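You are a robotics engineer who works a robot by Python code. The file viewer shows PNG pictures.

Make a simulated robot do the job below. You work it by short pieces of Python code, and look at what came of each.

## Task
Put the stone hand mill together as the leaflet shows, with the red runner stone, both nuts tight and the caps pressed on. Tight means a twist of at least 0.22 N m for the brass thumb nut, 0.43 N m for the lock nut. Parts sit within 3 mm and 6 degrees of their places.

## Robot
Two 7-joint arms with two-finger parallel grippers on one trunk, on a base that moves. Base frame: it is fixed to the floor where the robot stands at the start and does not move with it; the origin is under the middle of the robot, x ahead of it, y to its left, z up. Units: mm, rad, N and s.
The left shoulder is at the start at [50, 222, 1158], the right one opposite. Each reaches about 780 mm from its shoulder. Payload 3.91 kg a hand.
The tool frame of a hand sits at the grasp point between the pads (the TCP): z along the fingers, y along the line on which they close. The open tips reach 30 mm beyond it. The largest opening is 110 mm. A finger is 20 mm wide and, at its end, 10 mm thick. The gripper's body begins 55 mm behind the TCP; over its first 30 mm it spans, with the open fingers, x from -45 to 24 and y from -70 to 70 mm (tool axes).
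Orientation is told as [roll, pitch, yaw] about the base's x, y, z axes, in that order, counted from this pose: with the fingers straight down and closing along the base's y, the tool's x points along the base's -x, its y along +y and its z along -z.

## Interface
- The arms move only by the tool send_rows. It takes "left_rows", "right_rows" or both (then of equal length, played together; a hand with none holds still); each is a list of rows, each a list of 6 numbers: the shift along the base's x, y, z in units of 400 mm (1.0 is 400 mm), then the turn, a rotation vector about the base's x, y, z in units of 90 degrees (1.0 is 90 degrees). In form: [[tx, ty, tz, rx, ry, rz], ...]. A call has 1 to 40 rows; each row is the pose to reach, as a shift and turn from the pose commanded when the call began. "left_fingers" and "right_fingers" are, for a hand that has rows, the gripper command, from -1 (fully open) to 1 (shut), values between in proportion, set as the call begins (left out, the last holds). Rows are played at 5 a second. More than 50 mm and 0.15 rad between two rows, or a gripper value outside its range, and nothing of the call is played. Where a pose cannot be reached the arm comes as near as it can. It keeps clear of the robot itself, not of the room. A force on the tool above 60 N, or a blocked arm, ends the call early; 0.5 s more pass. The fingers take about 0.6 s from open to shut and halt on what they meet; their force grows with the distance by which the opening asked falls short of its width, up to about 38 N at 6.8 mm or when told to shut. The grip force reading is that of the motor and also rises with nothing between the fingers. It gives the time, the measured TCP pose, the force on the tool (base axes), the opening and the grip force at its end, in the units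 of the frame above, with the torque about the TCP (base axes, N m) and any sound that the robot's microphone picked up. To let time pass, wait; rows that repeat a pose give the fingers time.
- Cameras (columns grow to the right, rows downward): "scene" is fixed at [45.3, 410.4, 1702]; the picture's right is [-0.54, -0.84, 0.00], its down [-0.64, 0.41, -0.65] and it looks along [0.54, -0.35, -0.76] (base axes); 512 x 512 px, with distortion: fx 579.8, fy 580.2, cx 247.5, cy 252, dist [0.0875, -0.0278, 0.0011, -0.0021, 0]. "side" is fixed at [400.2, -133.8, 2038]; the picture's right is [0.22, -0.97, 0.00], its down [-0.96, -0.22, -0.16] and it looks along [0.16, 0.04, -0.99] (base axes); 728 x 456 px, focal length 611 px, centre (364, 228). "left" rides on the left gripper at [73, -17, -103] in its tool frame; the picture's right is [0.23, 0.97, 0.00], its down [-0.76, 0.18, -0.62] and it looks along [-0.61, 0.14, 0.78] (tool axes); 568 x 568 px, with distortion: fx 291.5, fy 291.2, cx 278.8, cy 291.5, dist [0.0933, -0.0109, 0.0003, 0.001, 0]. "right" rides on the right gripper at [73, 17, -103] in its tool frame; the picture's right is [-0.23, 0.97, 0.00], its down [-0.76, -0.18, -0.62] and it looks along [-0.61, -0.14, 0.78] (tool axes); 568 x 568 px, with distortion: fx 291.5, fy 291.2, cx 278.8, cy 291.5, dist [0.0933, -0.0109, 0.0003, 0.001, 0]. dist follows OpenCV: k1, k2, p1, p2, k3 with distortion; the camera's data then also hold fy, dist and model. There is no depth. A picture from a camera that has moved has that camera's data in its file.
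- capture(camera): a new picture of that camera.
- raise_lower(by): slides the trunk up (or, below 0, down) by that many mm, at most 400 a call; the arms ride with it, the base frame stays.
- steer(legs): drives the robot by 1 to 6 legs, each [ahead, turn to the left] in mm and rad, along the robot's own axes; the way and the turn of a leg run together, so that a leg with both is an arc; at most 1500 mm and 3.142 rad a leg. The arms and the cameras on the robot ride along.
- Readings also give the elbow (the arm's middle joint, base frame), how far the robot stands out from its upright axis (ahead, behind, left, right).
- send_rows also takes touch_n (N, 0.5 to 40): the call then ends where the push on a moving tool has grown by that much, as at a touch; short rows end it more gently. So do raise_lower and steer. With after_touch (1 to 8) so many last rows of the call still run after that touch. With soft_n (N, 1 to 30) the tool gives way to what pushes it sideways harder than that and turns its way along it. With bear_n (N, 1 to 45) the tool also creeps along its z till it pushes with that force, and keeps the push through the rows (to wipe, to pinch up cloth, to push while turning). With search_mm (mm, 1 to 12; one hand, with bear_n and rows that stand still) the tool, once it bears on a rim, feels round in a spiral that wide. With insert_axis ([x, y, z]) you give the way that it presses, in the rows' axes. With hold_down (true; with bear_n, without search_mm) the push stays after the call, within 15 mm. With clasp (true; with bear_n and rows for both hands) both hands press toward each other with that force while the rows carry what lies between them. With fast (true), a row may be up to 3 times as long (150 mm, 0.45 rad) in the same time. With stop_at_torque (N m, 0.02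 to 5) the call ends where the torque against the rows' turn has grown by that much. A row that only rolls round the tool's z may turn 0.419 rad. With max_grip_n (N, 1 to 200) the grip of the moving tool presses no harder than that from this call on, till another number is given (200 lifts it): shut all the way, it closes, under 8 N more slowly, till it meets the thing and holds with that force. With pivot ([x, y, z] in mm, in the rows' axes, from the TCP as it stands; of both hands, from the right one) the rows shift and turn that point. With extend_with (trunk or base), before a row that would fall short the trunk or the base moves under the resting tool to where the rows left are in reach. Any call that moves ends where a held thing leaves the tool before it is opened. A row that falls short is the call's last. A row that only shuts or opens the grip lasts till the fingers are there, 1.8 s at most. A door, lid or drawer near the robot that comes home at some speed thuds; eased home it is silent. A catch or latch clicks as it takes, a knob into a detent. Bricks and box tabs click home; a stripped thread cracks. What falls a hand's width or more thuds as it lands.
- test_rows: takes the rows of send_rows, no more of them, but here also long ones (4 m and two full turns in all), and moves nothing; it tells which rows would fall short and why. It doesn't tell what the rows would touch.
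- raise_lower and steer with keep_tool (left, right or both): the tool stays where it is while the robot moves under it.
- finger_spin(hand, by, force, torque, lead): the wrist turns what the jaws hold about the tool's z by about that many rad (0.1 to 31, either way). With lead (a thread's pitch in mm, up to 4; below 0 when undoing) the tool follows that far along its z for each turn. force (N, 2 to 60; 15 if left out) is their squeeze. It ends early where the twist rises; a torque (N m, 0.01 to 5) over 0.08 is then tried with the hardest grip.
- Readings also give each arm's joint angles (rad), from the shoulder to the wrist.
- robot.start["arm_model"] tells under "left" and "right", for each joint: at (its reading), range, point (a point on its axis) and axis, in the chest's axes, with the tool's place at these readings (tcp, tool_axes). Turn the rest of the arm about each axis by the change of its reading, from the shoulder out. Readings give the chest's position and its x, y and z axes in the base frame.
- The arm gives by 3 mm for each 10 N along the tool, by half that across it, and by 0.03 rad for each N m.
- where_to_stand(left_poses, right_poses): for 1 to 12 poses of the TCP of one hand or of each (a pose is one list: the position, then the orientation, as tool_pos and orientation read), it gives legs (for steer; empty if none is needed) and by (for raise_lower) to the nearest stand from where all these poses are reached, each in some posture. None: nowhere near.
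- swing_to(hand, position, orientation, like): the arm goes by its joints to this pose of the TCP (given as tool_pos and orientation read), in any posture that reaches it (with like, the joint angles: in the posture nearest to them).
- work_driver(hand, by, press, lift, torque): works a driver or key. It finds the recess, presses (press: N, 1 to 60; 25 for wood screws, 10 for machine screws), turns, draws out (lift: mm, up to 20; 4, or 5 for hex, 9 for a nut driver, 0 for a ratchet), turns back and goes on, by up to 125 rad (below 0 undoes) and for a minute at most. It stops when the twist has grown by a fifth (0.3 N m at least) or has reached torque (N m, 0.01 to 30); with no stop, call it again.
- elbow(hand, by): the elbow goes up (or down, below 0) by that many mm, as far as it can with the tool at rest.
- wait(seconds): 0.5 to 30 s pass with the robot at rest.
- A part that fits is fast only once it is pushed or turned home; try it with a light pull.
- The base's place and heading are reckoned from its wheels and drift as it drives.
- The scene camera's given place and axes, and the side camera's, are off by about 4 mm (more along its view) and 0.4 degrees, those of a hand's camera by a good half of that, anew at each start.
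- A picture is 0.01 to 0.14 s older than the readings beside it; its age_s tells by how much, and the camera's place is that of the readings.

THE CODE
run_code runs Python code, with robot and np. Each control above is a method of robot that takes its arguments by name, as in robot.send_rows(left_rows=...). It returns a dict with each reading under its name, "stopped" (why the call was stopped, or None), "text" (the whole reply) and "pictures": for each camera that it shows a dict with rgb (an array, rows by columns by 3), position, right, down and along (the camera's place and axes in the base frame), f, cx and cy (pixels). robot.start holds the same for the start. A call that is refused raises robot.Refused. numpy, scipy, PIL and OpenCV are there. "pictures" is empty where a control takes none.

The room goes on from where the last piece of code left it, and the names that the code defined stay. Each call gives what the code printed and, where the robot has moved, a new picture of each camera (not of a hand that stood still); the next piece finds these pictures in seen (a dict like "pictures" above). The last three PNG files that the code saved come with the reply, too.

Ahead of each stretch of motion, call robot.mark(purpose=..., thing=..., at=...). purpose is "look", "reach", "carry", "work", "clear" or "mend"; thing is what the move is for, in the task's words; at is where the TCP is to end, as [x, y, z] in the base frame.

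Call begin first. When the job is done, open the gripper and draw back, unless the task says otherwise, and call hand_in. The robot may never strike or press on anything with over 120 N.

Request:
begin()

```text
The code runs in /workdir/runs/start0.
t: 0.0
left_tool_pos: [486.4, 296.7, 1137.5]
left_orientation: [0.001, 0.001, -0.002]
left_ft_force: [-0.1, 0.2, -0.3]
left_ft_torque: [0.02, 0.01, 0.0]
left_opening: 110.1
left_gripper_force: 0.0
left_joint angles: [1.855, 0.838, -1.435, 1.391, -1.436, 1.944, -2.548]
left_elbow: [252.5, 430.7, 1221.0]
right_tool_pos: [388.4, -106.9, 1139.9]
right_orientation: [-0.002, 0.0, 0.0]
right_ft_force: [-0.1, 0.0, -0.6]
right_ft_torque: [-0.04, -0.01, 0.02]
right_opening: 109.9
right_gripper_force: 0.1
right_joint angles: [1.815, 0.553, -1.295, 1.792, -1.262, 1.911, -1.82]
right_elbow: [304.7, -363.9, 1226.7]
trunk travel left (down, up): [-400.0, 82.0]
robot x, y, heading: [2.9, 0.1, 0.001]
stands out: [535.0, 293.0, 494.0, 427.0]
chest position: [1.2, -1.4, 1158.1]
chest axes: [[1.0, 0.0, 0.0], [0.0, 1.0, 0.0], [0.0, 0.0, 1.0]]
at 0 s; pictures: scene, right, left, side
```

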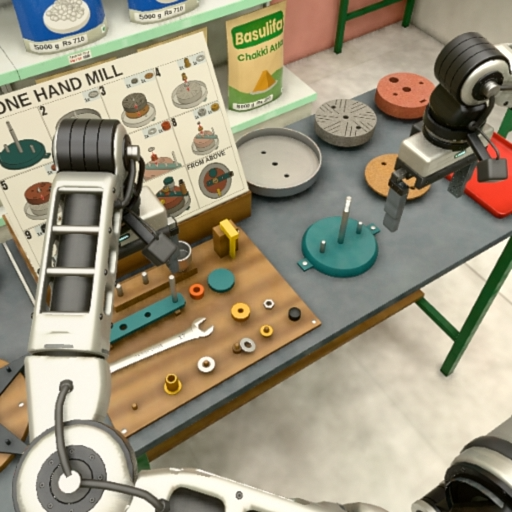

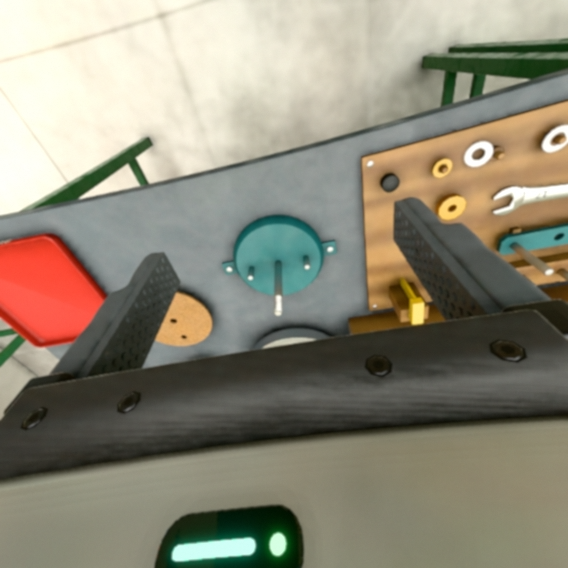

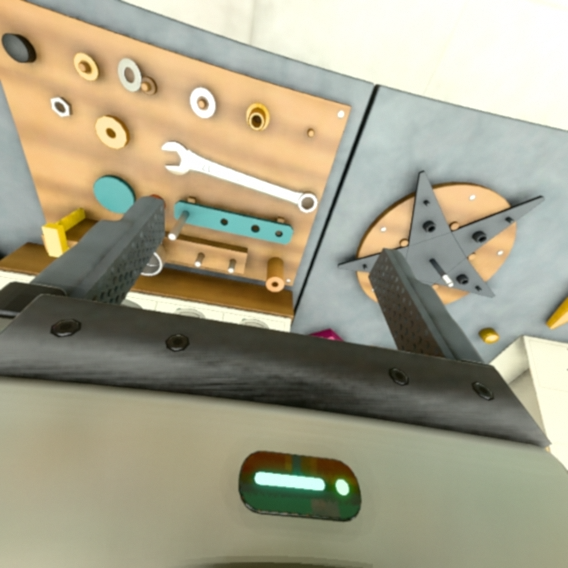

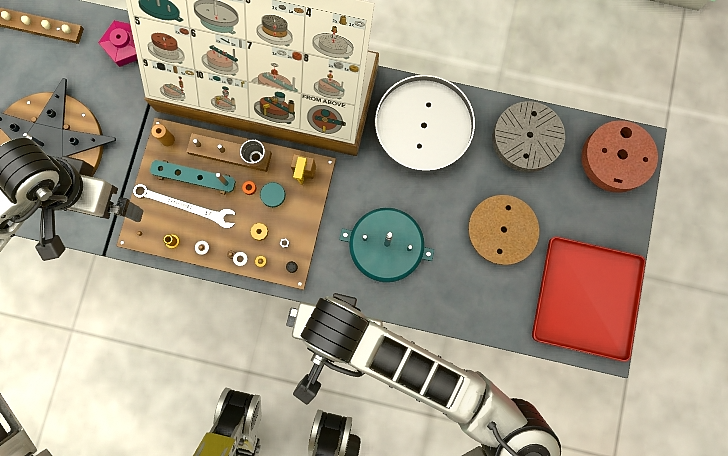

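```python
from PIL import Image
import cv2, os
print(os.getcwd())
print(robot.start.keys())
P=robot.start['pictures']
for k,v in P.items():
    print(k,{a:(b if a!='rgb' else b.shape) for a,b in v.items()})
    Image.fromarray(v['rgb']).save(f'start_{k}.png')
def crop(rgb,x0,y0,x1,y1,s,name):
    im=Image.fromarray(rgb).crop((x0,y0,x1,y1)).resize((int((x1-x0)*s),int((y1-y0)*s)),Image.LANCZOS)
    im.save(name)
crop(P['side']['rgb'],120,0,390,160,5,'a.png')
crop(P['scene']['rgb'],0,20,260,280,5,'b.png')
crop(P['side']['rgb'],110,110,350,300,5,'c.png')
print(robot.start['arm_model'])
print(robot.start['text'])
```

```text
/workdir/runs/start0
dict_keys(['stopped', 'text', 't', 'left_tool_pos', 'left_orientation', 'left_ft_force', 'left_ft_torque', 'left_opening', 'left_gripper_force', 'left_joint angles', 'left_elbow', 'right_tool_pos', 'right_orientation', 'right_ft_force', 'right_ft_torque', 'right_opening', 'right_gripper_force', 'right_joint angles', 'right_elbow', 'trunk travel left (down, up)', 'robot x, y, heading', 'stands out', 'chest position', 'chest axes', 'pictures', 'arm_model'])
scene {'position': array([  45.3,  410.4, 1702. ]), 'right': array([-0.5385, -0.8426,  0.    ]), 'down': array([-0.6438,  0.4115, -0.6451]), 'along': array([ 0.5436, -0.3474, -0.7641]), 'f': 579.8, 'cx': 247.5, 'cy': 252.0, 'fy': 580.2, 'dist': array([ 0.0875, -0.0278,  0.0011, -0.0021,  0.    ]), 'model': 'radial', 'age_s': 0.069, 'rgb': (512, 512, 3)}
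right {'position': array([ 315.1,  -88.3, 1242.1]), 'right': array([ 2.275e-01,  9.738e-01, -9.000e-04]), 'down': array([ 0.762 , -0.1775,  0.6228]), 'along': array([ 0.6063, -0.1423, -0.7825]), 'f': 291.5, 'cx': 278.8, 'cy': 291.5, 'fy': 291.2, 'dist': array([ 0.0933, -0.0109,  0.0003,  0.001 ,  0.    ]), 'model': 'radial', 'age_s': 0.05, 'rgb': (568, 568, 3)}
left {'position': array([ 415.5,  278.3, 1241.3]), 'right': array([-0.2273,  0.9738, -0.0011]), 'down': array([0.7616, 0.1785, 0.6231]), 'along': array([ 0.607 ,  0.1408, -0.7822]), 'f': 291.5, 'cx': 278.8, 'cy': 291.5, 'fy': 291.2, 'dist': array([ 0.0933, -0.0109,  0.0003,  0.001 ,  0.    ]), 'model': 'radial', 'age_s': 0.029, 'rgb': (568, 568, 3)}
side {'position': array([ 400.2, -133.8, 2038. ]), 'right': array([ 0.2222, -0.975 ,  0.    ]), 'down': array([-0.9625, -0.2193, -0.1596]), 'along': array([ 0.1556,  0.0355, -0.9872]), 'f': 611.2, 'cx': 364.0, 'cy': 228.0, 'age_s': 0.087, 'rgb': (456, 728, 3)}
{'left': {'at': [1.85494, 0.83793, -1.43501, 1.3919, -1.43606, 1.94377, -2.54836], 'range': [[-1.15192, 2.96706], [-0.40143, 2.56563], [-2.56563, 2.56563], [0.03491, 2.51327], [-2.86234, 2.86234], [-2.00713, 2.00713], [-3.00197, 3.00197]], 'point': [[50.0, 157.8, 0.0], [50.0, 222.2, 0.0], [107.3, 288.6, 16.7], [254.5, 430.2, 62.5], [336.0, 399.2, 98.6], [487.3, 297.4, 170.0], [487.2, 297.4, 115.0]], 'axis': [[0.0, -1.0, 0.0], [-0.2803, 0.0, 0.9599], [-0.6422, -0.7433, -0.1875], [0.3743, -0.0906, -0.9229], [-0.7726, 0.52, -0.3644], [0.5585, 0.8295, -0.0005], [0.0003, 0.0005, 1.0]], 'slides': [False, False, False, False, False, False, False], 'tcp': [487.2, 297.3, -20.0], 'tool_axes': [[-1.0, -0.0007, 0.0003], [-0.0007, 1.0, -0.0005], [-0.0003, -0.0005, -1.0]]}, 'right': {'at': [1.81584, 0.55397, -1.29503, 1.79193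, -1.26257, 1.91096, -1.82108], 'range': [[-1.15192, 2.96706], [-0.40143, 2.56563], [-2.56563, 2.56563], [0.03491, 2.51327], [-2.86234, 2.86234], [-2.00713, 2.00713], [-3.00197, 3.00197]], 'point': [[50.0, -157.8, 0.0], [50.0, -222.2, 0.0], [123.7, -269.2, 18.4], [304.0, -362.4, 69.1], [343.5, -284.9, 105.5], [389.3, -105.9, 170.6], [389.3, -106.0, 115.6]], 'axis': [[0.0, -1.0, 0.0], [0.2426, 0.0, -0.9701], [0.825, -0.526, 0.2063], [-0.3724, -0.2315, 0.8987], [0.2337, 0.9138, 0.3322], [-0.9688, 0.2478, 0.0], [-0.0004, -0.0014, -1.0]], 'slides': [False, False, False, False, False, False, False], 'tcp': [389.2, -106.2, -19.4], 'tool_axes': [[-1.0, 0.0002, 0.0004], [0.0002, 1.0, -0.0014], [-0.0004, -0.0014, -1.0]]}}
t: 0.0
left_tool_pos: [486.4, 296.7, 1137.5]
left_orientation: [0.001, 0.001, -0.002]
left_ft_force: [-0.1, 0.2, -0.3]
left_ft_torque: [0.02, 0.01, 0.0]
left_opening: 110.1
left_gripper_force: 0.0
left_joint angles: [1.855, 0.838, -1.435, 1.391, -1.436, 1.944, -2.548]
left_elbow: [252.5, 430.7, 1221.0]
right_tool_pos: [388.4, -106.9, 1139.9]
right_orientation: [-0.002, 0.0, 0.0]
right_ft_force: [-0.1, 0.0, -0.6]
right_ft_torque: [-0.04, -0.01, 0.02]
right_opening: 109.9
right_gripper_force: 0.1
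right_joint angles: [1.815, 0.553, -1.295, 1.792, -1.262, 1.911, -1.82]
right_elbow: [304.7, -363.9, 1226.7]
trunk travel left (down, up): [-400.0, 82.0]
robot x, y, heading: [2.9, 0.1, 0.001]
stands out: [535.0, 293.0, 494.0, 427.0]
chest position: [1.2, -1.4, 1158.1]
chest axes: [[1.0, 0.0, 0.0], [0.0, 1.0, 0.0], [0.0, 0.0, 1.0]]
at 0 s; pictures: a.png, b.png, c.png
```

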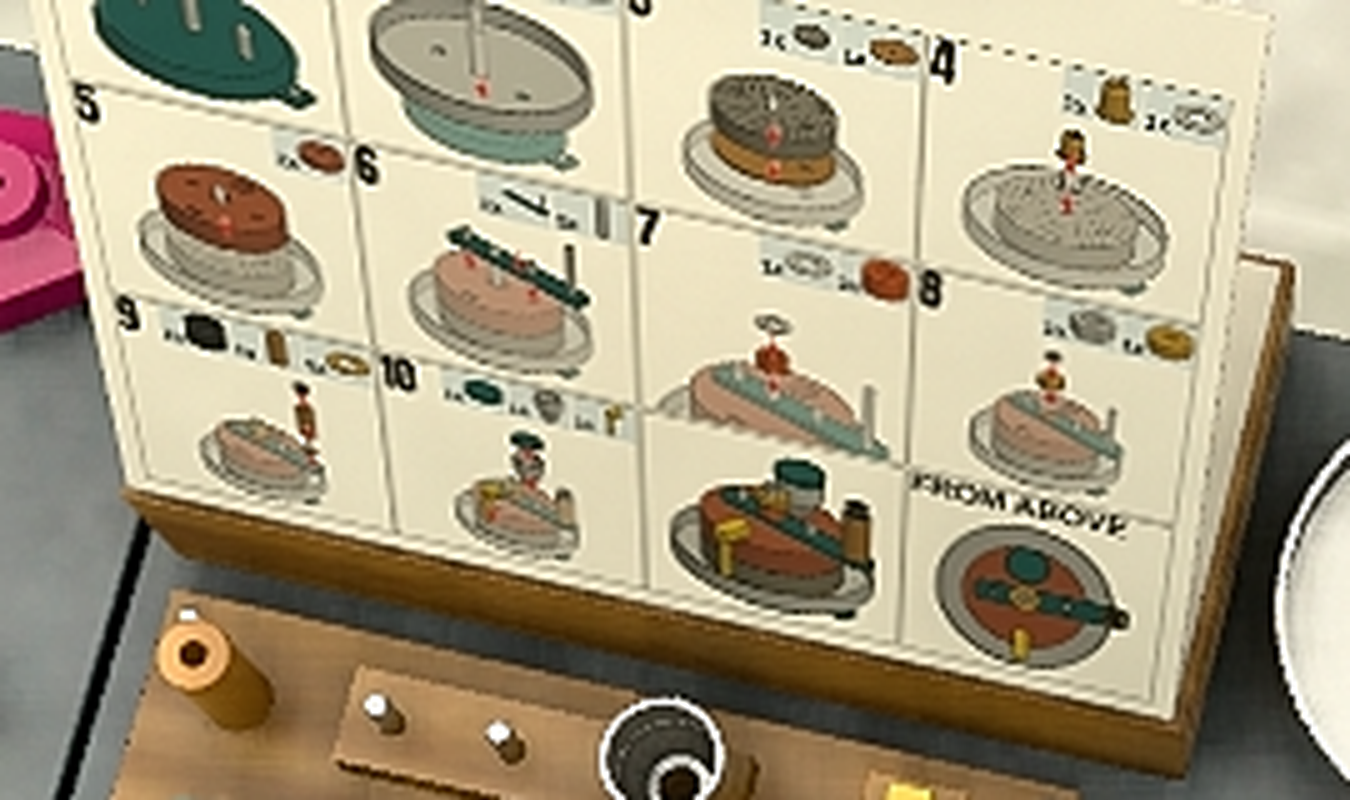

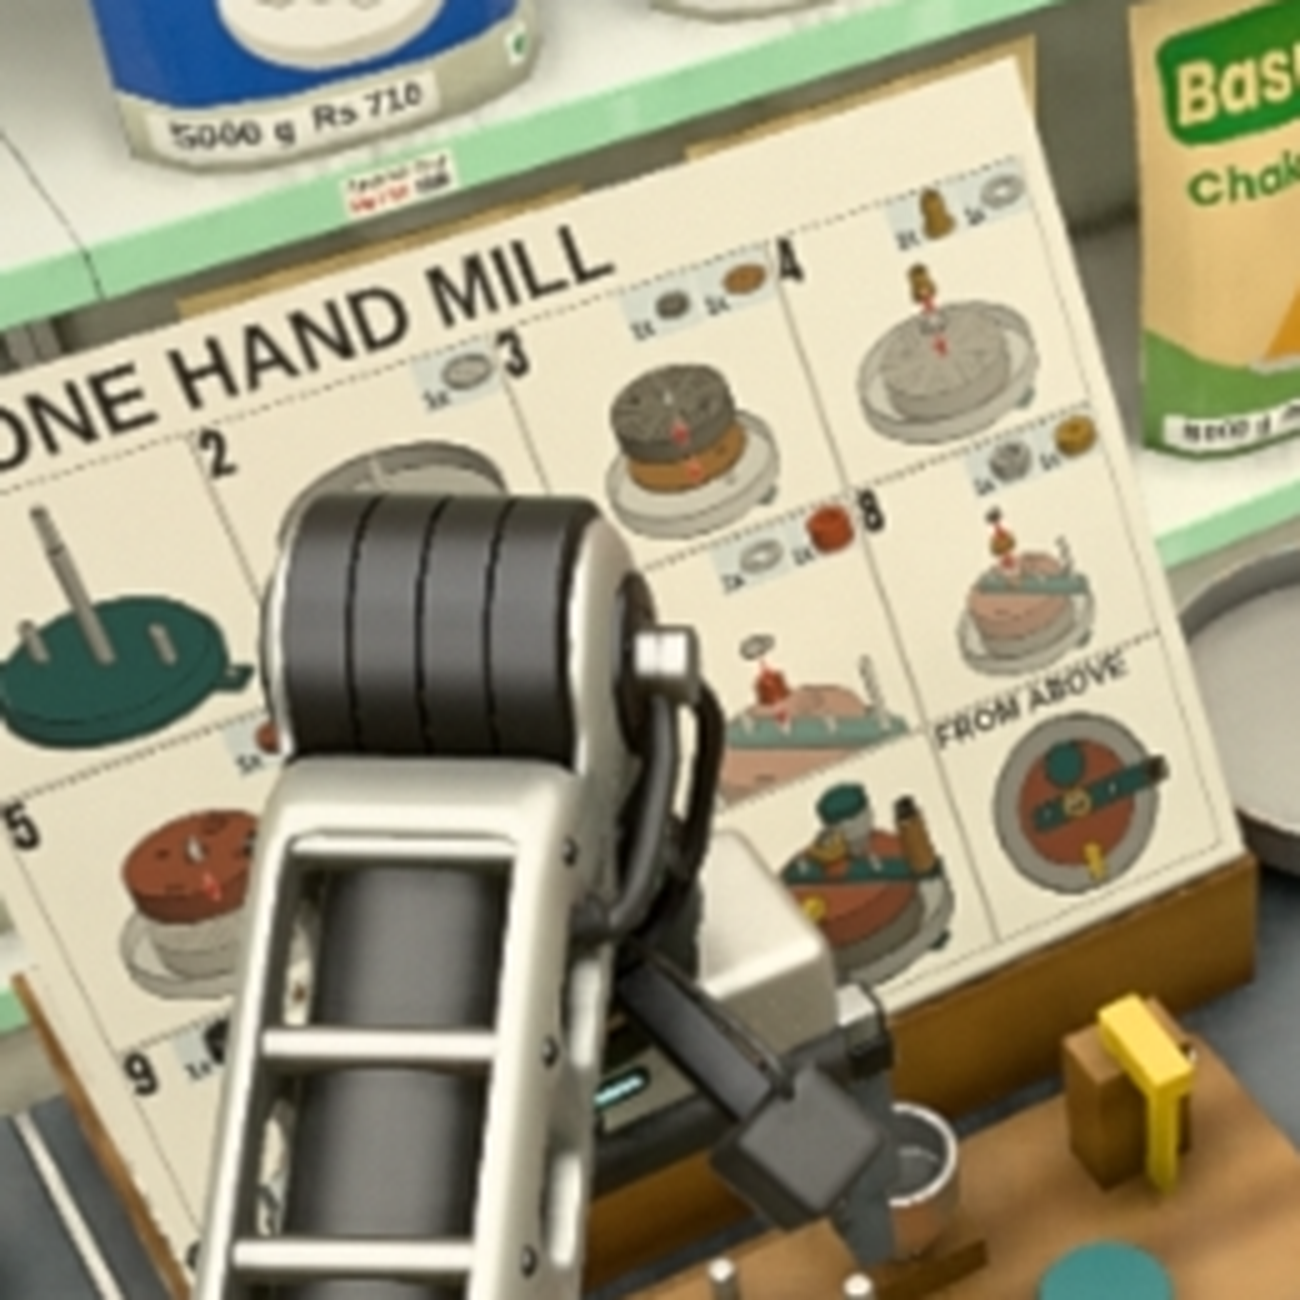

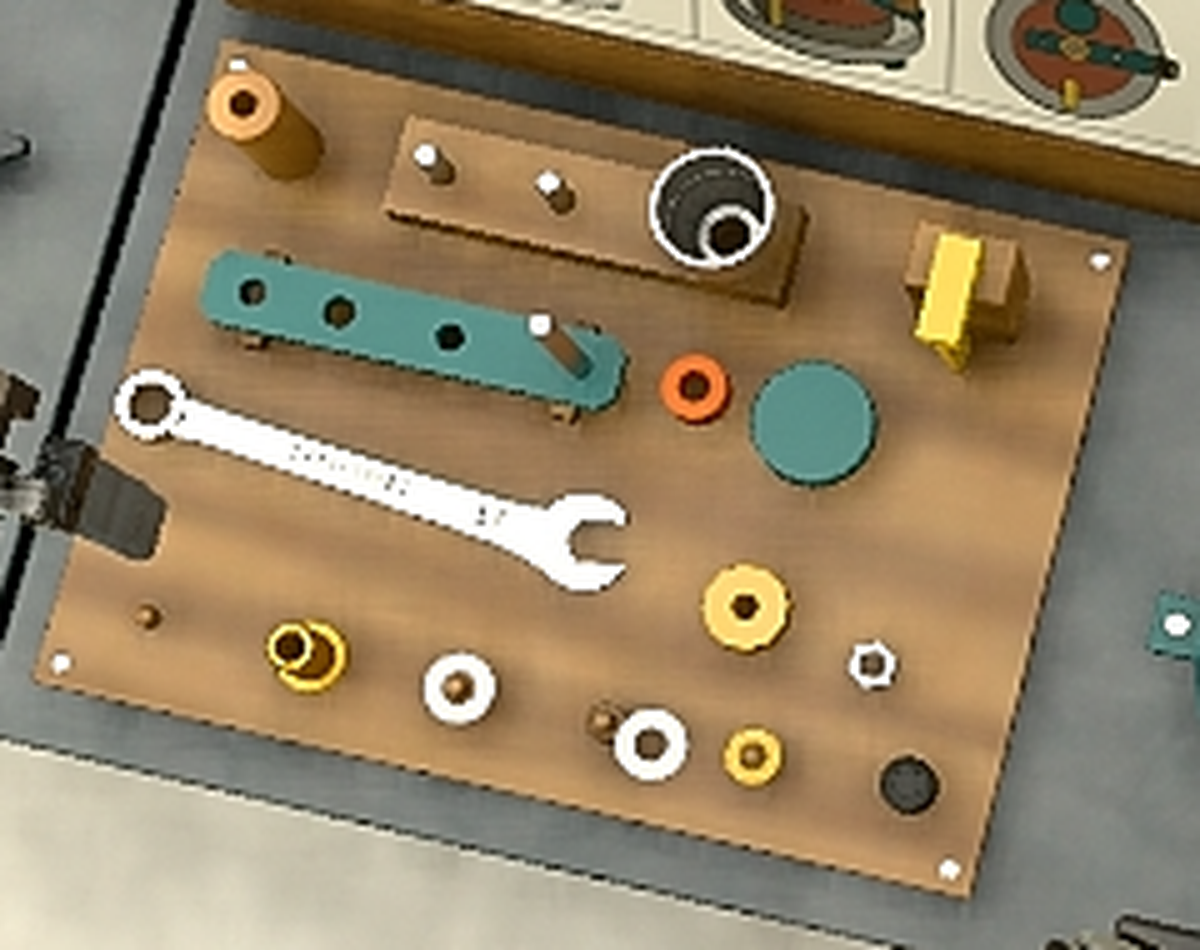

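```python
def avg(cam,n=8):
    acc=None
    for i in range(n):
        r=robot.capture(camera=cam)
        p=r['pictures'][cam]
        acc=p['rgb'].astype(float) if acc is None else acc+p['rgb']
    q=dict(p); q['rgb']=(acc/n).round().clip(0,255).astype(np.uint8)
    return q
S0={c:avg(c,6) for c in ['side','scene','left','right']}
print(robot.capture(camera='side')['text'])
for k,v in S0.items(): Image.fromarray(v['rgb']).save(f'S0_{k}.png')
def crop(rgb,x0,y0,x1,y1,s,name):
    im=Image.fromarray(rgb).crop((x0,y0,x1,y1)).resize((int((x1-x0)*s),int((y1-y0)*s)),Image.BICUBIC)
    im.save(name)
crop(S0['side']['rgb'],330,60,680,370,4,'a.png')
crop(S0['scene']['rgb'],90,190,400,430,4.5,'b.png')
crop(S0['scene']['rgb'],220,50,480,290,5,'c.png')
```

```text
taken
at 0 s; pictures: a.png, b.png, c.png
```

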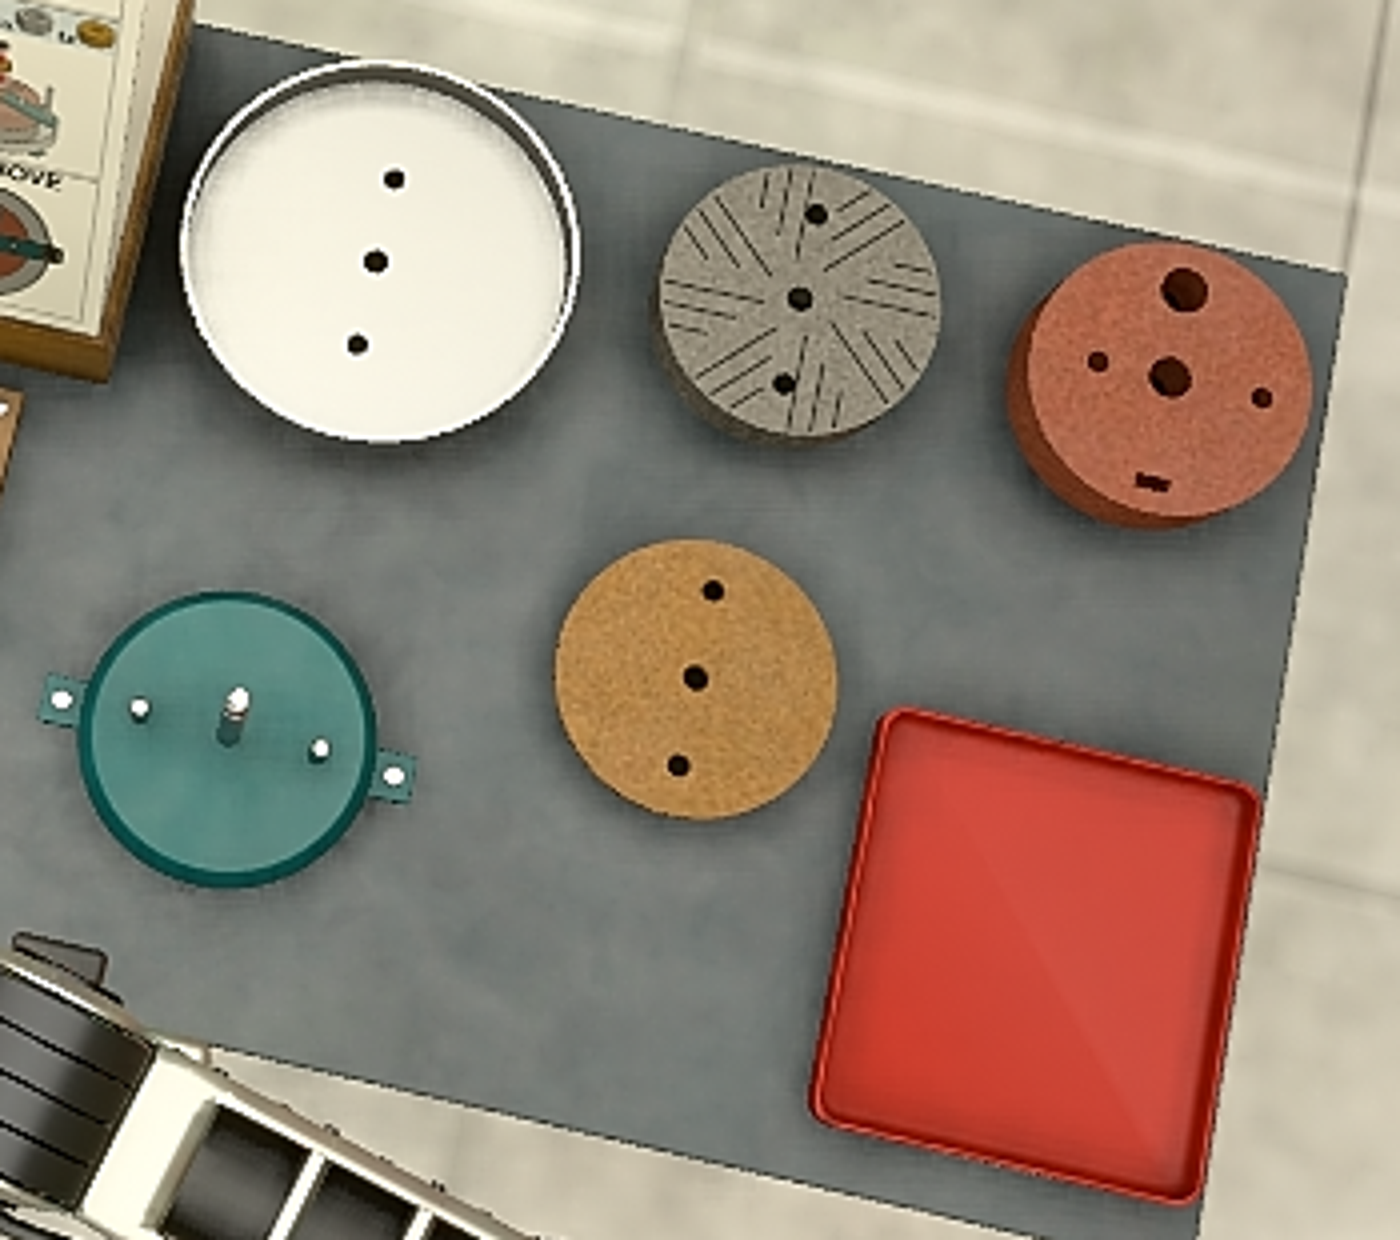

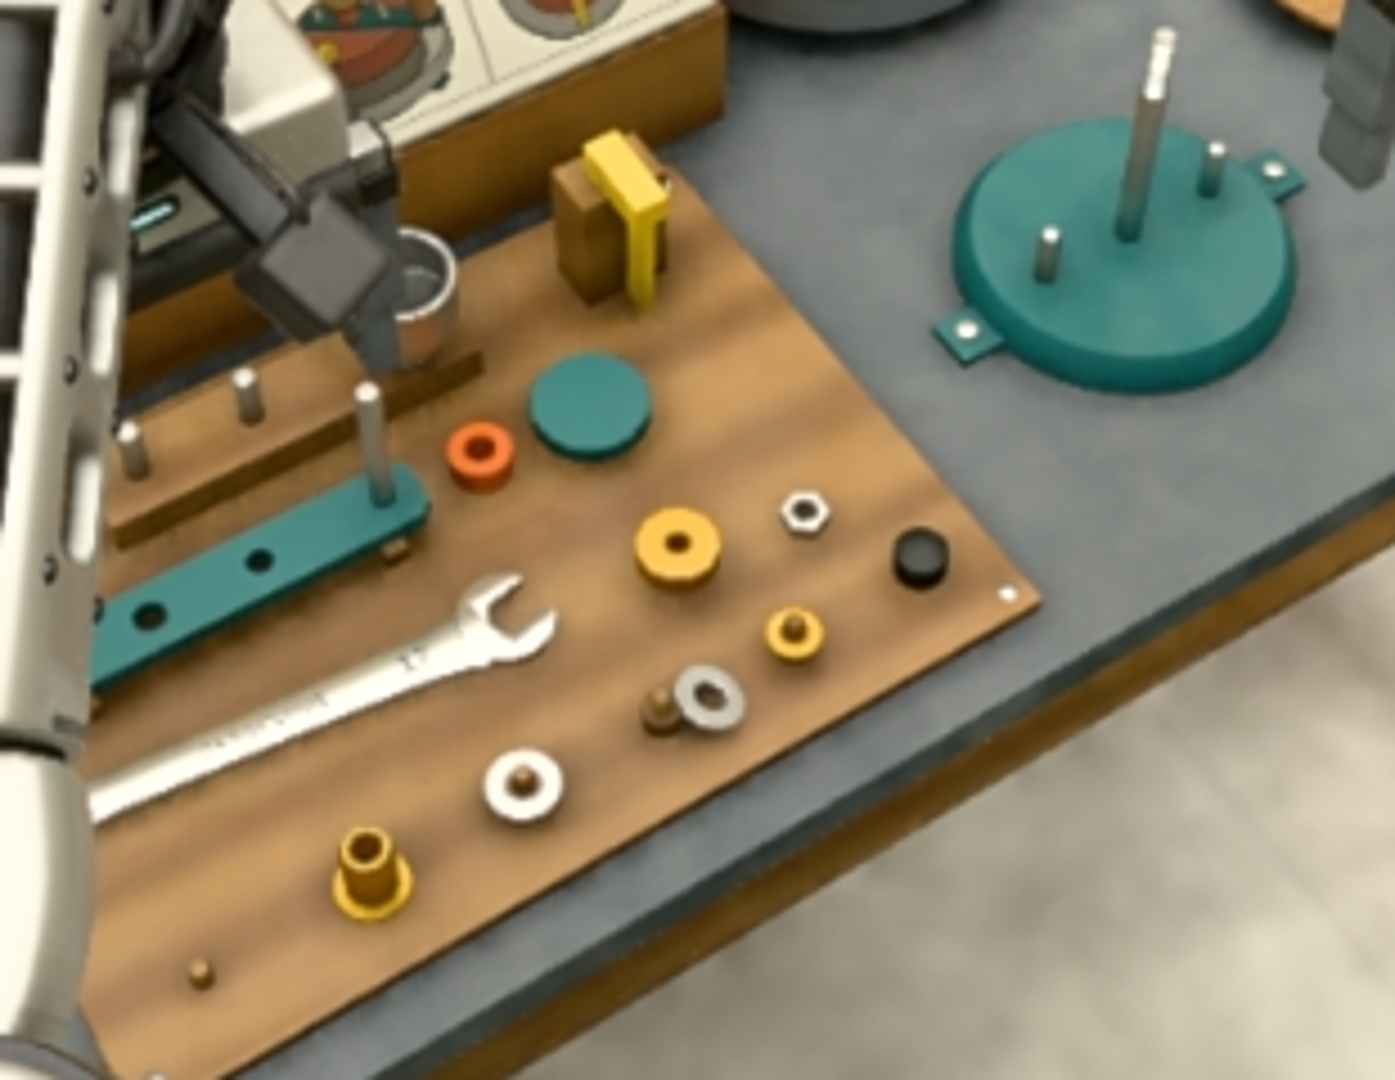

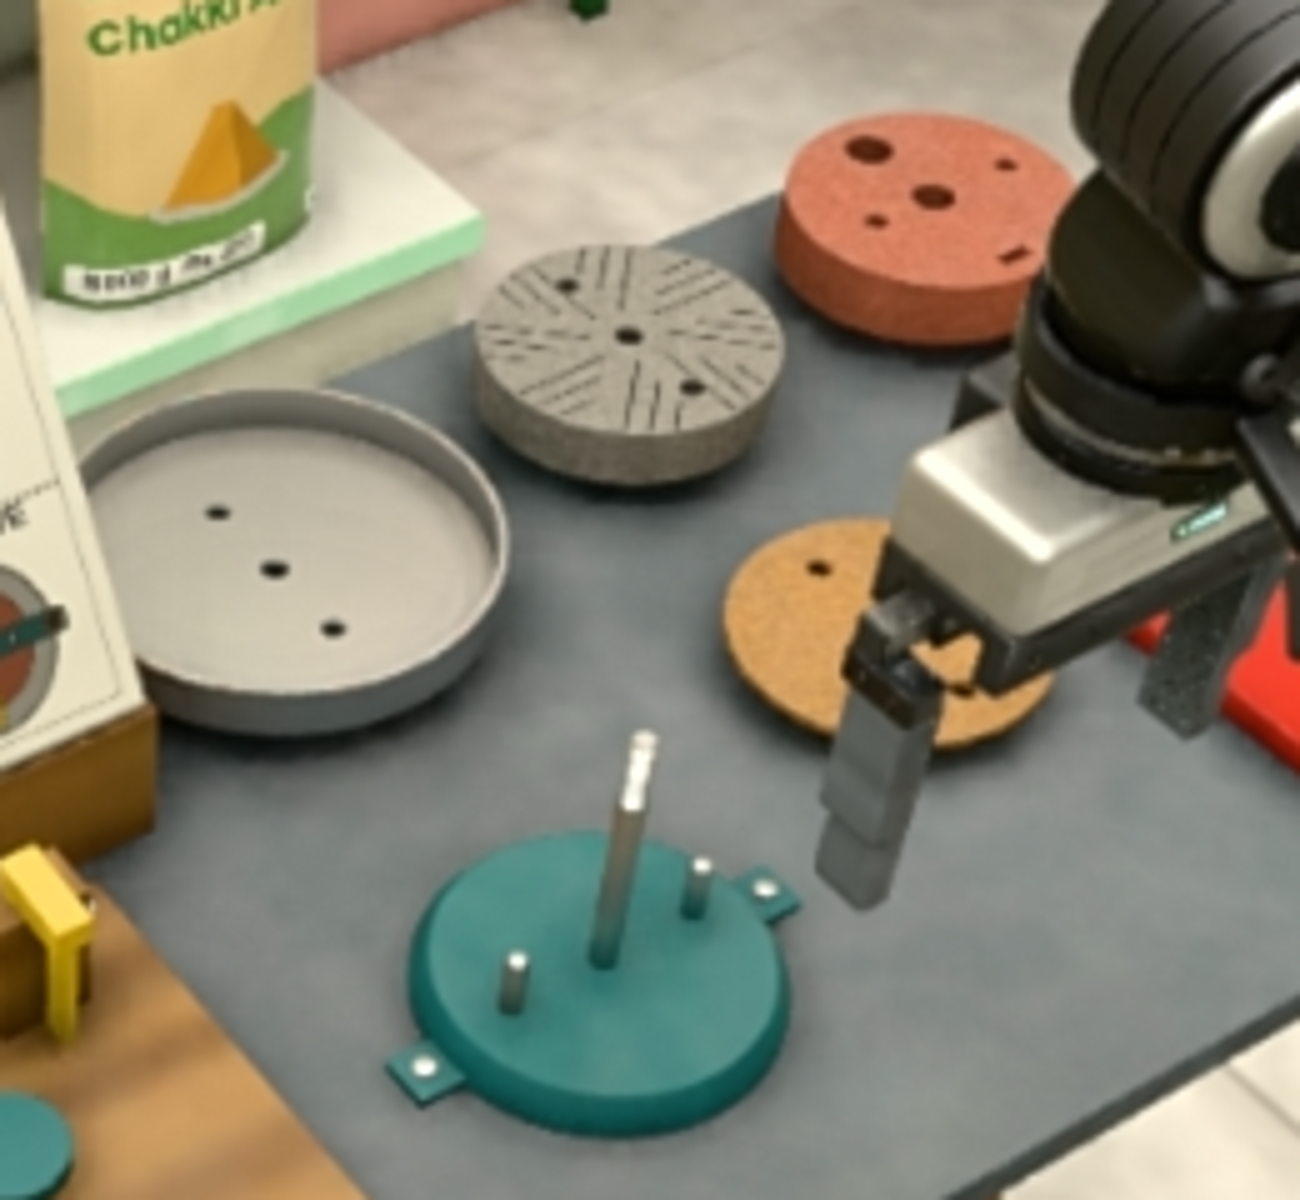

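```python
def Kd(p):
    K=np.array([[p['f'],0,p['cx']],[0,p.get('fy',p['f']),p['cy']],[0,0,1.]])
    d=np.array(p.get('dist',np.zeros(5)),float)
    return K,d
def Rc(p): 
    R=np.array([p['right'],p['down'],p['along']],float)
    u,s,vt=np.linalg.svd(R); return u@vt
def ray(p,uv):
    K,d=Kd(p)
    n=cv2.undistortPointsIter(np.array([[uv]],float),K,d,None,None,(3,50,1e-9))[0,0]
    v=Rc(p).T@np.array([n[0],n[1],1.]); return np.array(p['position'],float),v/np.linalg.norm(v)
def proj(p,X):
    K,d=Kd(p); X=np.atleast_2d(np.array(X,float))
    Xc=(X-np.array(p['position']))@Rc(p).T
    uv,_=cv2.projectPoints(Xc,np.zeros(3),np.zeros(3),K,d)
    return uv[:,0] if len(X)>1 else uv[0,0]
def onz(p,uv,z):
    o,v=ray(p,uv); return o+v*(z-o[2])/v[2]
def tri(obs):
    A=np.zeros((3,3));b=np.zeros(3);R=[]
    for p,uv in obs:
        o,v=ray(p,uv);M=np.eye(3)-np.outer(v,v);A+=M;b+=M@o;R.append((o,M))
    X=np.linalg.solve(A,b)
    return X,[float(np.linalg.norm(M@(X-o)).round(1)) for o,M in R]
np.set_printoptions(precision=1,suppress=True,linewidth=150)
def c2(x0,y0,s): return lambda u,v:(x0+(u+0.5)/s-0.5,y0+(v+0.5)/s-0.5)
sa=c2(330,60,4); sb=c2(90,190,4.5); sc=c2(220,50,5); sd=c2(110,110,5)
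si=S0['side'];sn=S0['scene']
pts={'pan_c':(sa(375,261),sc(274,569)),'pan_far':(sa(394,179),sc(217,512)),'pan_near':(sa(357,344),sc(333,628)),
'bed_c':(sa(799,298),sc(628,335)),'bed_far':(sa(816,214),sc(567,286)),'bed_near':(sa(784,383),sc(692,386)),
'run_c':(sa(1170,377),sc(932,196)),'run_feed':(sa(1184,289),sc(869,149)),'run_L':(sa(1097,361),sc(877,220)),'run_R':(sa(1261,397),sc(1005,163)),'run_slot':(sa(1152,482),sc(1014,255)),
'cork_far':(sa(713,590),sc(819,568)),
'spindle_top':(sa(239,697),sc(645,738)),'pinL':(sa(139,707),sc(517,960)),'pinR':(sa(320,747),sc(702,865)),'scrL':(sa(61,699),sc(424,1067)),'scrR':(sa(394,775),sc(765,888)),
'board_scr':(sd(948,868),sb(1007,594)),'blackcap':(sd(909,784),sb(921,552)),'hexnut':(sd(872,664),sb(805,510)),'thumb':(sd(745,606),sb(677,542)),'lid':(sd(813,422),sb(590,402)),'orange':(sd(694,386),sb(480,447)),
'brasswash':(sd(753,756),sb(794,632)),'wash2':(sd(650,744),sb(710,696)),'wash1':(sd(459,688),sb(523,786)),'bushtop':(sd(290,647),sb(366,847)),'axletop':(sd(539,324),sb(367,392)),'pin1':(sd(425,155),sb(129,433)),'pin2':(sd(548,181),sb(244,378)),
'barh3':(sd(450,336),sb(259,560)),'barh2':(sd(339,311),sb(149,615)),'peg0':(sd(147,616),sb(200,970))}
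for k,(a,b) in pts.items():
    print(k,*tri([(si,a),(sn,b)]))
```

```text
pan_c [ 819.5 -158.4  862.1] [4.2, 4.2]
pan_far [ 864.  -158.6  861.9] [4.5, 4.5]
pan_near [ 775.4 -158.6  861.6] [4.1, 4.1]
bed_c [ 837.2 -363.2  890.7] [4.4, 4.4]
bed_far [ 881.8 -363.7  889.6] [4.7, 4.7]
bed_near [ 793.2 -364.   890.6] [4.2, 4.2]
run_c [ 836.4 -543.5  896.2] [5.0, 5.0]
run_feed [ 880.8 -543.2  897.1] [4.6, 4.6]
run_L [ 835.5 -507.8  897.3] [4.4, 4.4]
run_R [ 835.1 -587.   898.7] [4.8, 4.8]
run_slot [ 782.7 -543.9  895.4] [4.3, 4.3]
cork_far [ 691.1 -354.6  864.5] [3.8, 3.8]
spindle_top [ 569.1 -139.9  977.3] [2.5, 2.5]
pinL [568.6 -94.8 886. ] [3.0, 3.0]
pinR [ 568.7 -183.1  887. ] [2.8, 2.8]
scrL [569.2 -55.4 848.3] [2.8, 2.8]
scrR [ 568.8 -222.7  850.6] [3.1, 3.1]
board_scr [455.6   9.1 846.9] [2.1, 2.1]
blackcap [483.5  30.5 857.7] [2.5, 2.5]
hexnut [526.   56.3 854.8] [2.3, 2.3]
thumb [536.5 109.2 861.2] [2.4, 2.4]
lid [614.  101.9 859.8] [2.8, 2.8]
orange [617.4 151.  861.2] [2.7, 2.7]
brasswash [480.5  92.2 856.8] [2.2, 2.2]
wash2 [476.2 133.  853.2] [2.0, 2.0]
wash1 [480.6 211.  854.6] [1.9, 1.9]
bushtop [480.2 273.2 873.2] [1.8, 1.8]
axletop [614.1 195.8 932.1] [2.3, 2.3]
pin1 [678.1 270.  888.3] [2.4, 2.4]
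pin2 [679.  220.7 887.8] [2.6, 2.6]
barh3 [614.8 249.3 863.5] [2.4, 2.4]
barh2 [614.9 294.9 863.3] [2.4, 2.4]
peg0 [481.1 339.1 851.5] [1.9, 1.9]
at 0 s; pictures: none, as the robot has not moved
```

```python
import time
crop(S0['left']['rgb'],0,10,360,330,4,'a.png')
crop(S0['right']['rgb'],140,130,568,360,3.5,'b.png')
# rectify leaflet from side
src=np.float32([sd(0,0)]*4)
sl=c2(120,0,5)
H=cv2.getPerspectiveTransform(np.float32([sl(72,90),sl(1205,315),sl(1150,697),sl(145,480)]),np.float32([[20,400],[1580,400],[1580,1180],[20,1180]]))
Image.fromarray(cv2.warpPerspective(S0['side']['rgb'],H,(1600,1200),flags=cv2.INTER_CUBIC)).save('c.png')
```

```text
at 0 s; pictures: a.png, b.png, c.png
```

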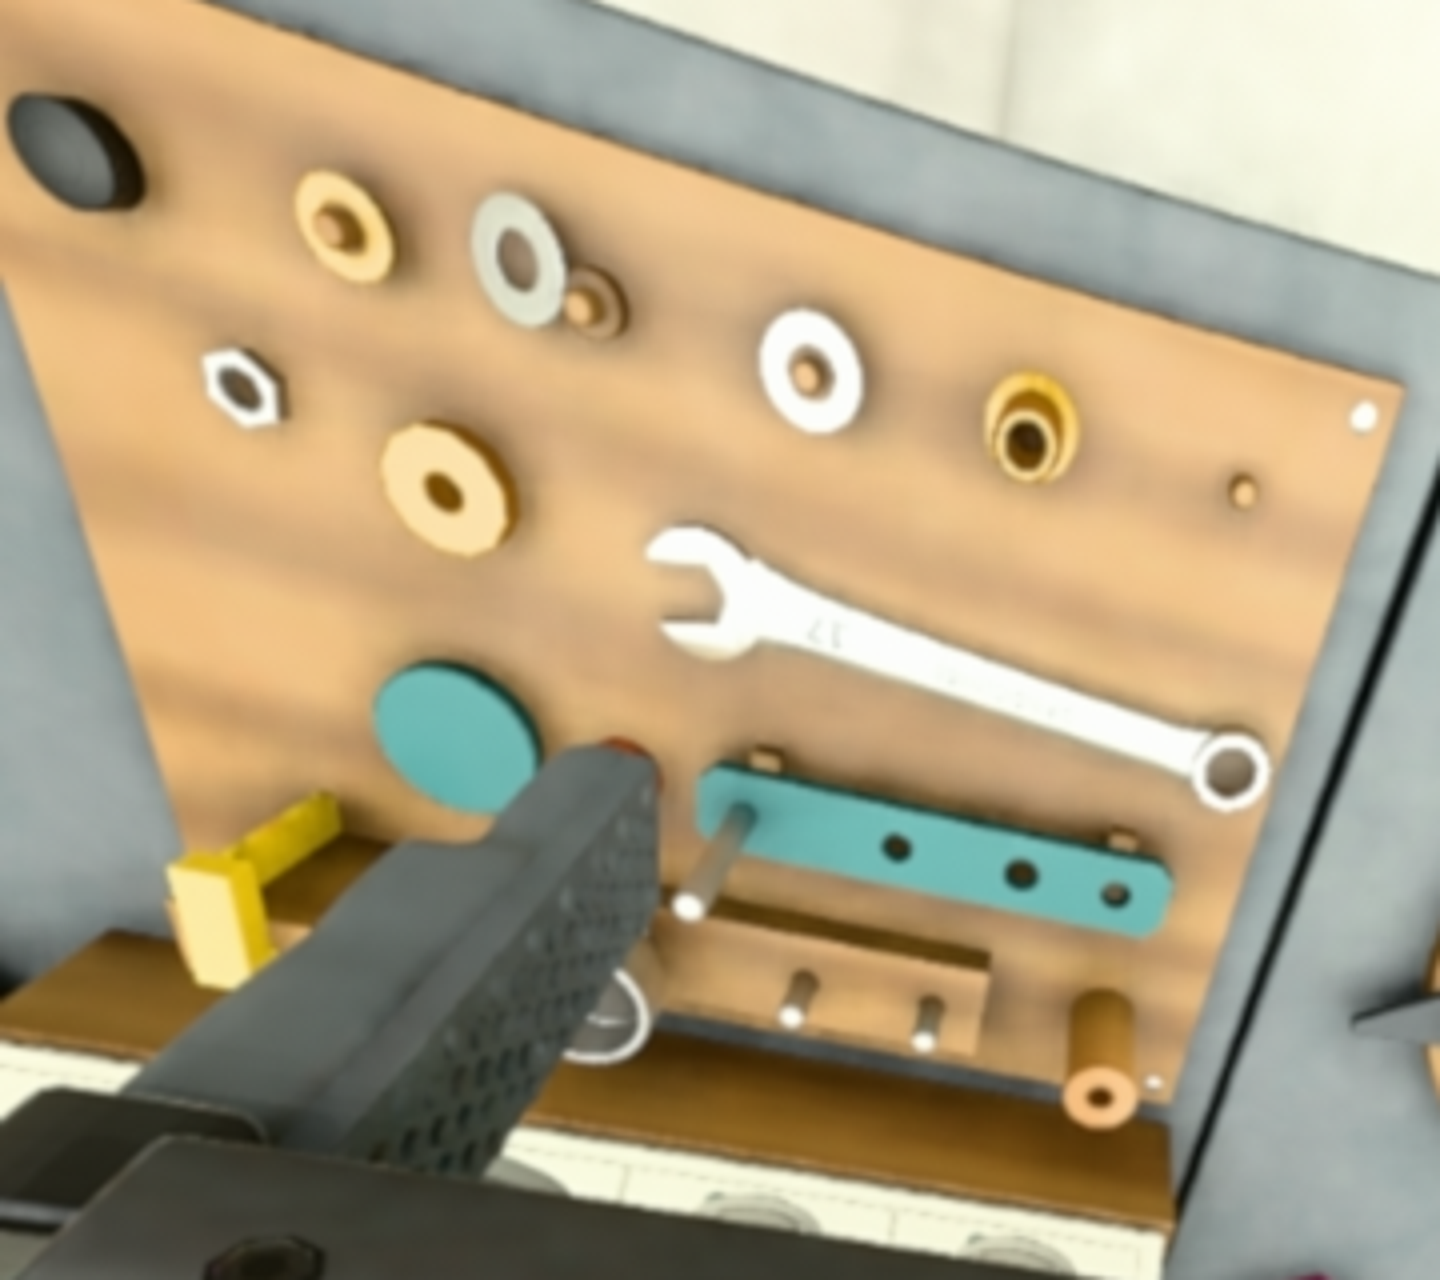

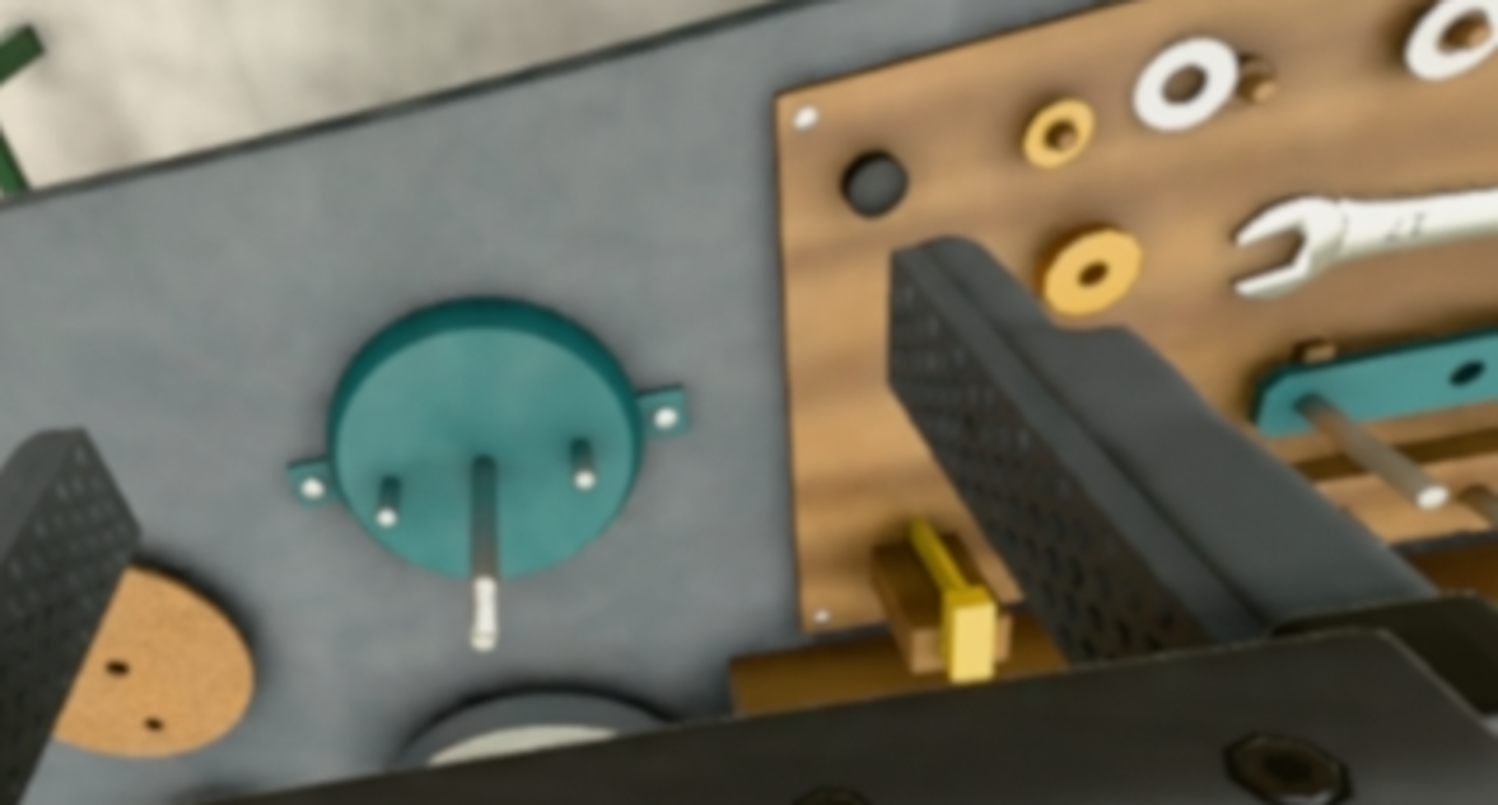

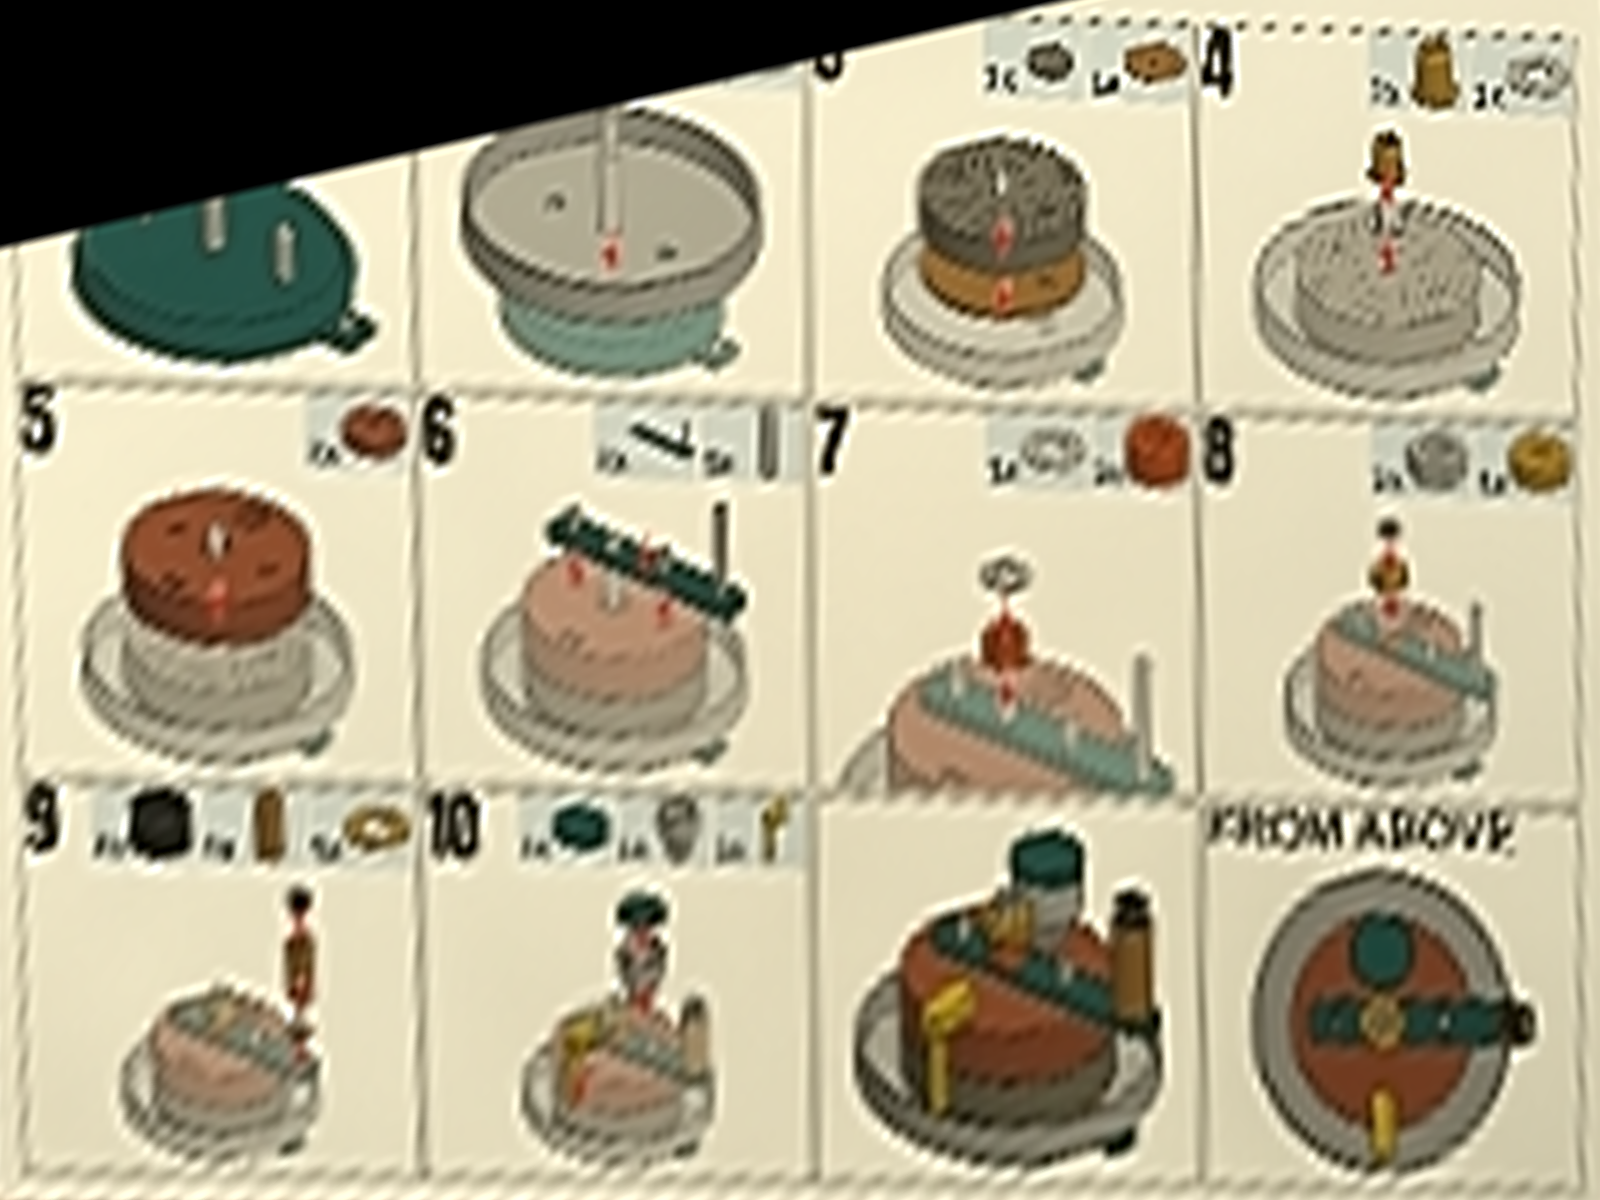

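```python
crop(S0['side']['rgb'],130,280,430,456,5,'a.png')
crop(S0['right']['rgb'],0,0,568,400,2.5,'b.png')
crop(S0['scene']['rgb'],100,250,512,512,3.3,'c.png')
import inspect
print([a for a in dir(robot) if not a.startswith('_')])
for uv in [(240,392),(330,412),(215,440),(240,430),(330,450)]:
    print(uv,[onz(si,uv,z) for z in (0,150,300,600,900)])
for uv in [(0,237),(105,256),(300,303),(628,377),(665,128),(380,66)]:
    print('table',uv,onz(si,uv,843))
```

```text
['Refused', 'start']
(240, 392) [array([107.9, 211.4,   0. ]), array([129.4, 185.9, 150. ]), array([150.9, 160.5, 300. ]), array([193.9, 109.7, 600. ]), array([237. ,  58.9, 900. ])]
(330, 412) [array([111.8, -87.2,   0. ]), array([133. , -90.6, 150. ]), array([154.2, -94. , 300. ]), array([ 196.7, -100.9,  600. ]), array([ 239.1, -107.8,  900. ])]
(215, 440) [array([-54.1, 251.5,   0. ]), array([-20.7, 223.1, 150. ]), array([ 12.7, 194.8, 300. ]), array([ 79.6, 138.1, 600. ]), array([146.5,  81.3, 900. ])]
(240, 430) [array([ -6.6, 181.3,   0. ]), array([ 23.3, 158.1, 150. ]), array([ 53.3, 134.9, 300. ]), array([113.2,  88.6, 600. ]), array([173. ,  42.2, 900. ])]
(330, 450) [array([  -2.2, -114.2,    0. ]), array([  27.4, -115.6,  150. ]), array([  57. , -117.1,  300. ]), array([ 116.3, -120. ,  600. ]), array([ 175.5, -122.9,  900. ])]
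table (0, 237) [411.2 606.4 843. ]
table (105, 256) [421.1 393.2 843. ]
table (300, 303) [417.1  -2.4 843. ]
table (628, 377) [ 419.9 -645.2  843. ]
table (665, 128) [ 925.5 -642.1  843. ]
table (380, 66) [927.  -47.7 843. ]
at 0 s; pictures: a.png, b.png, c.png
```

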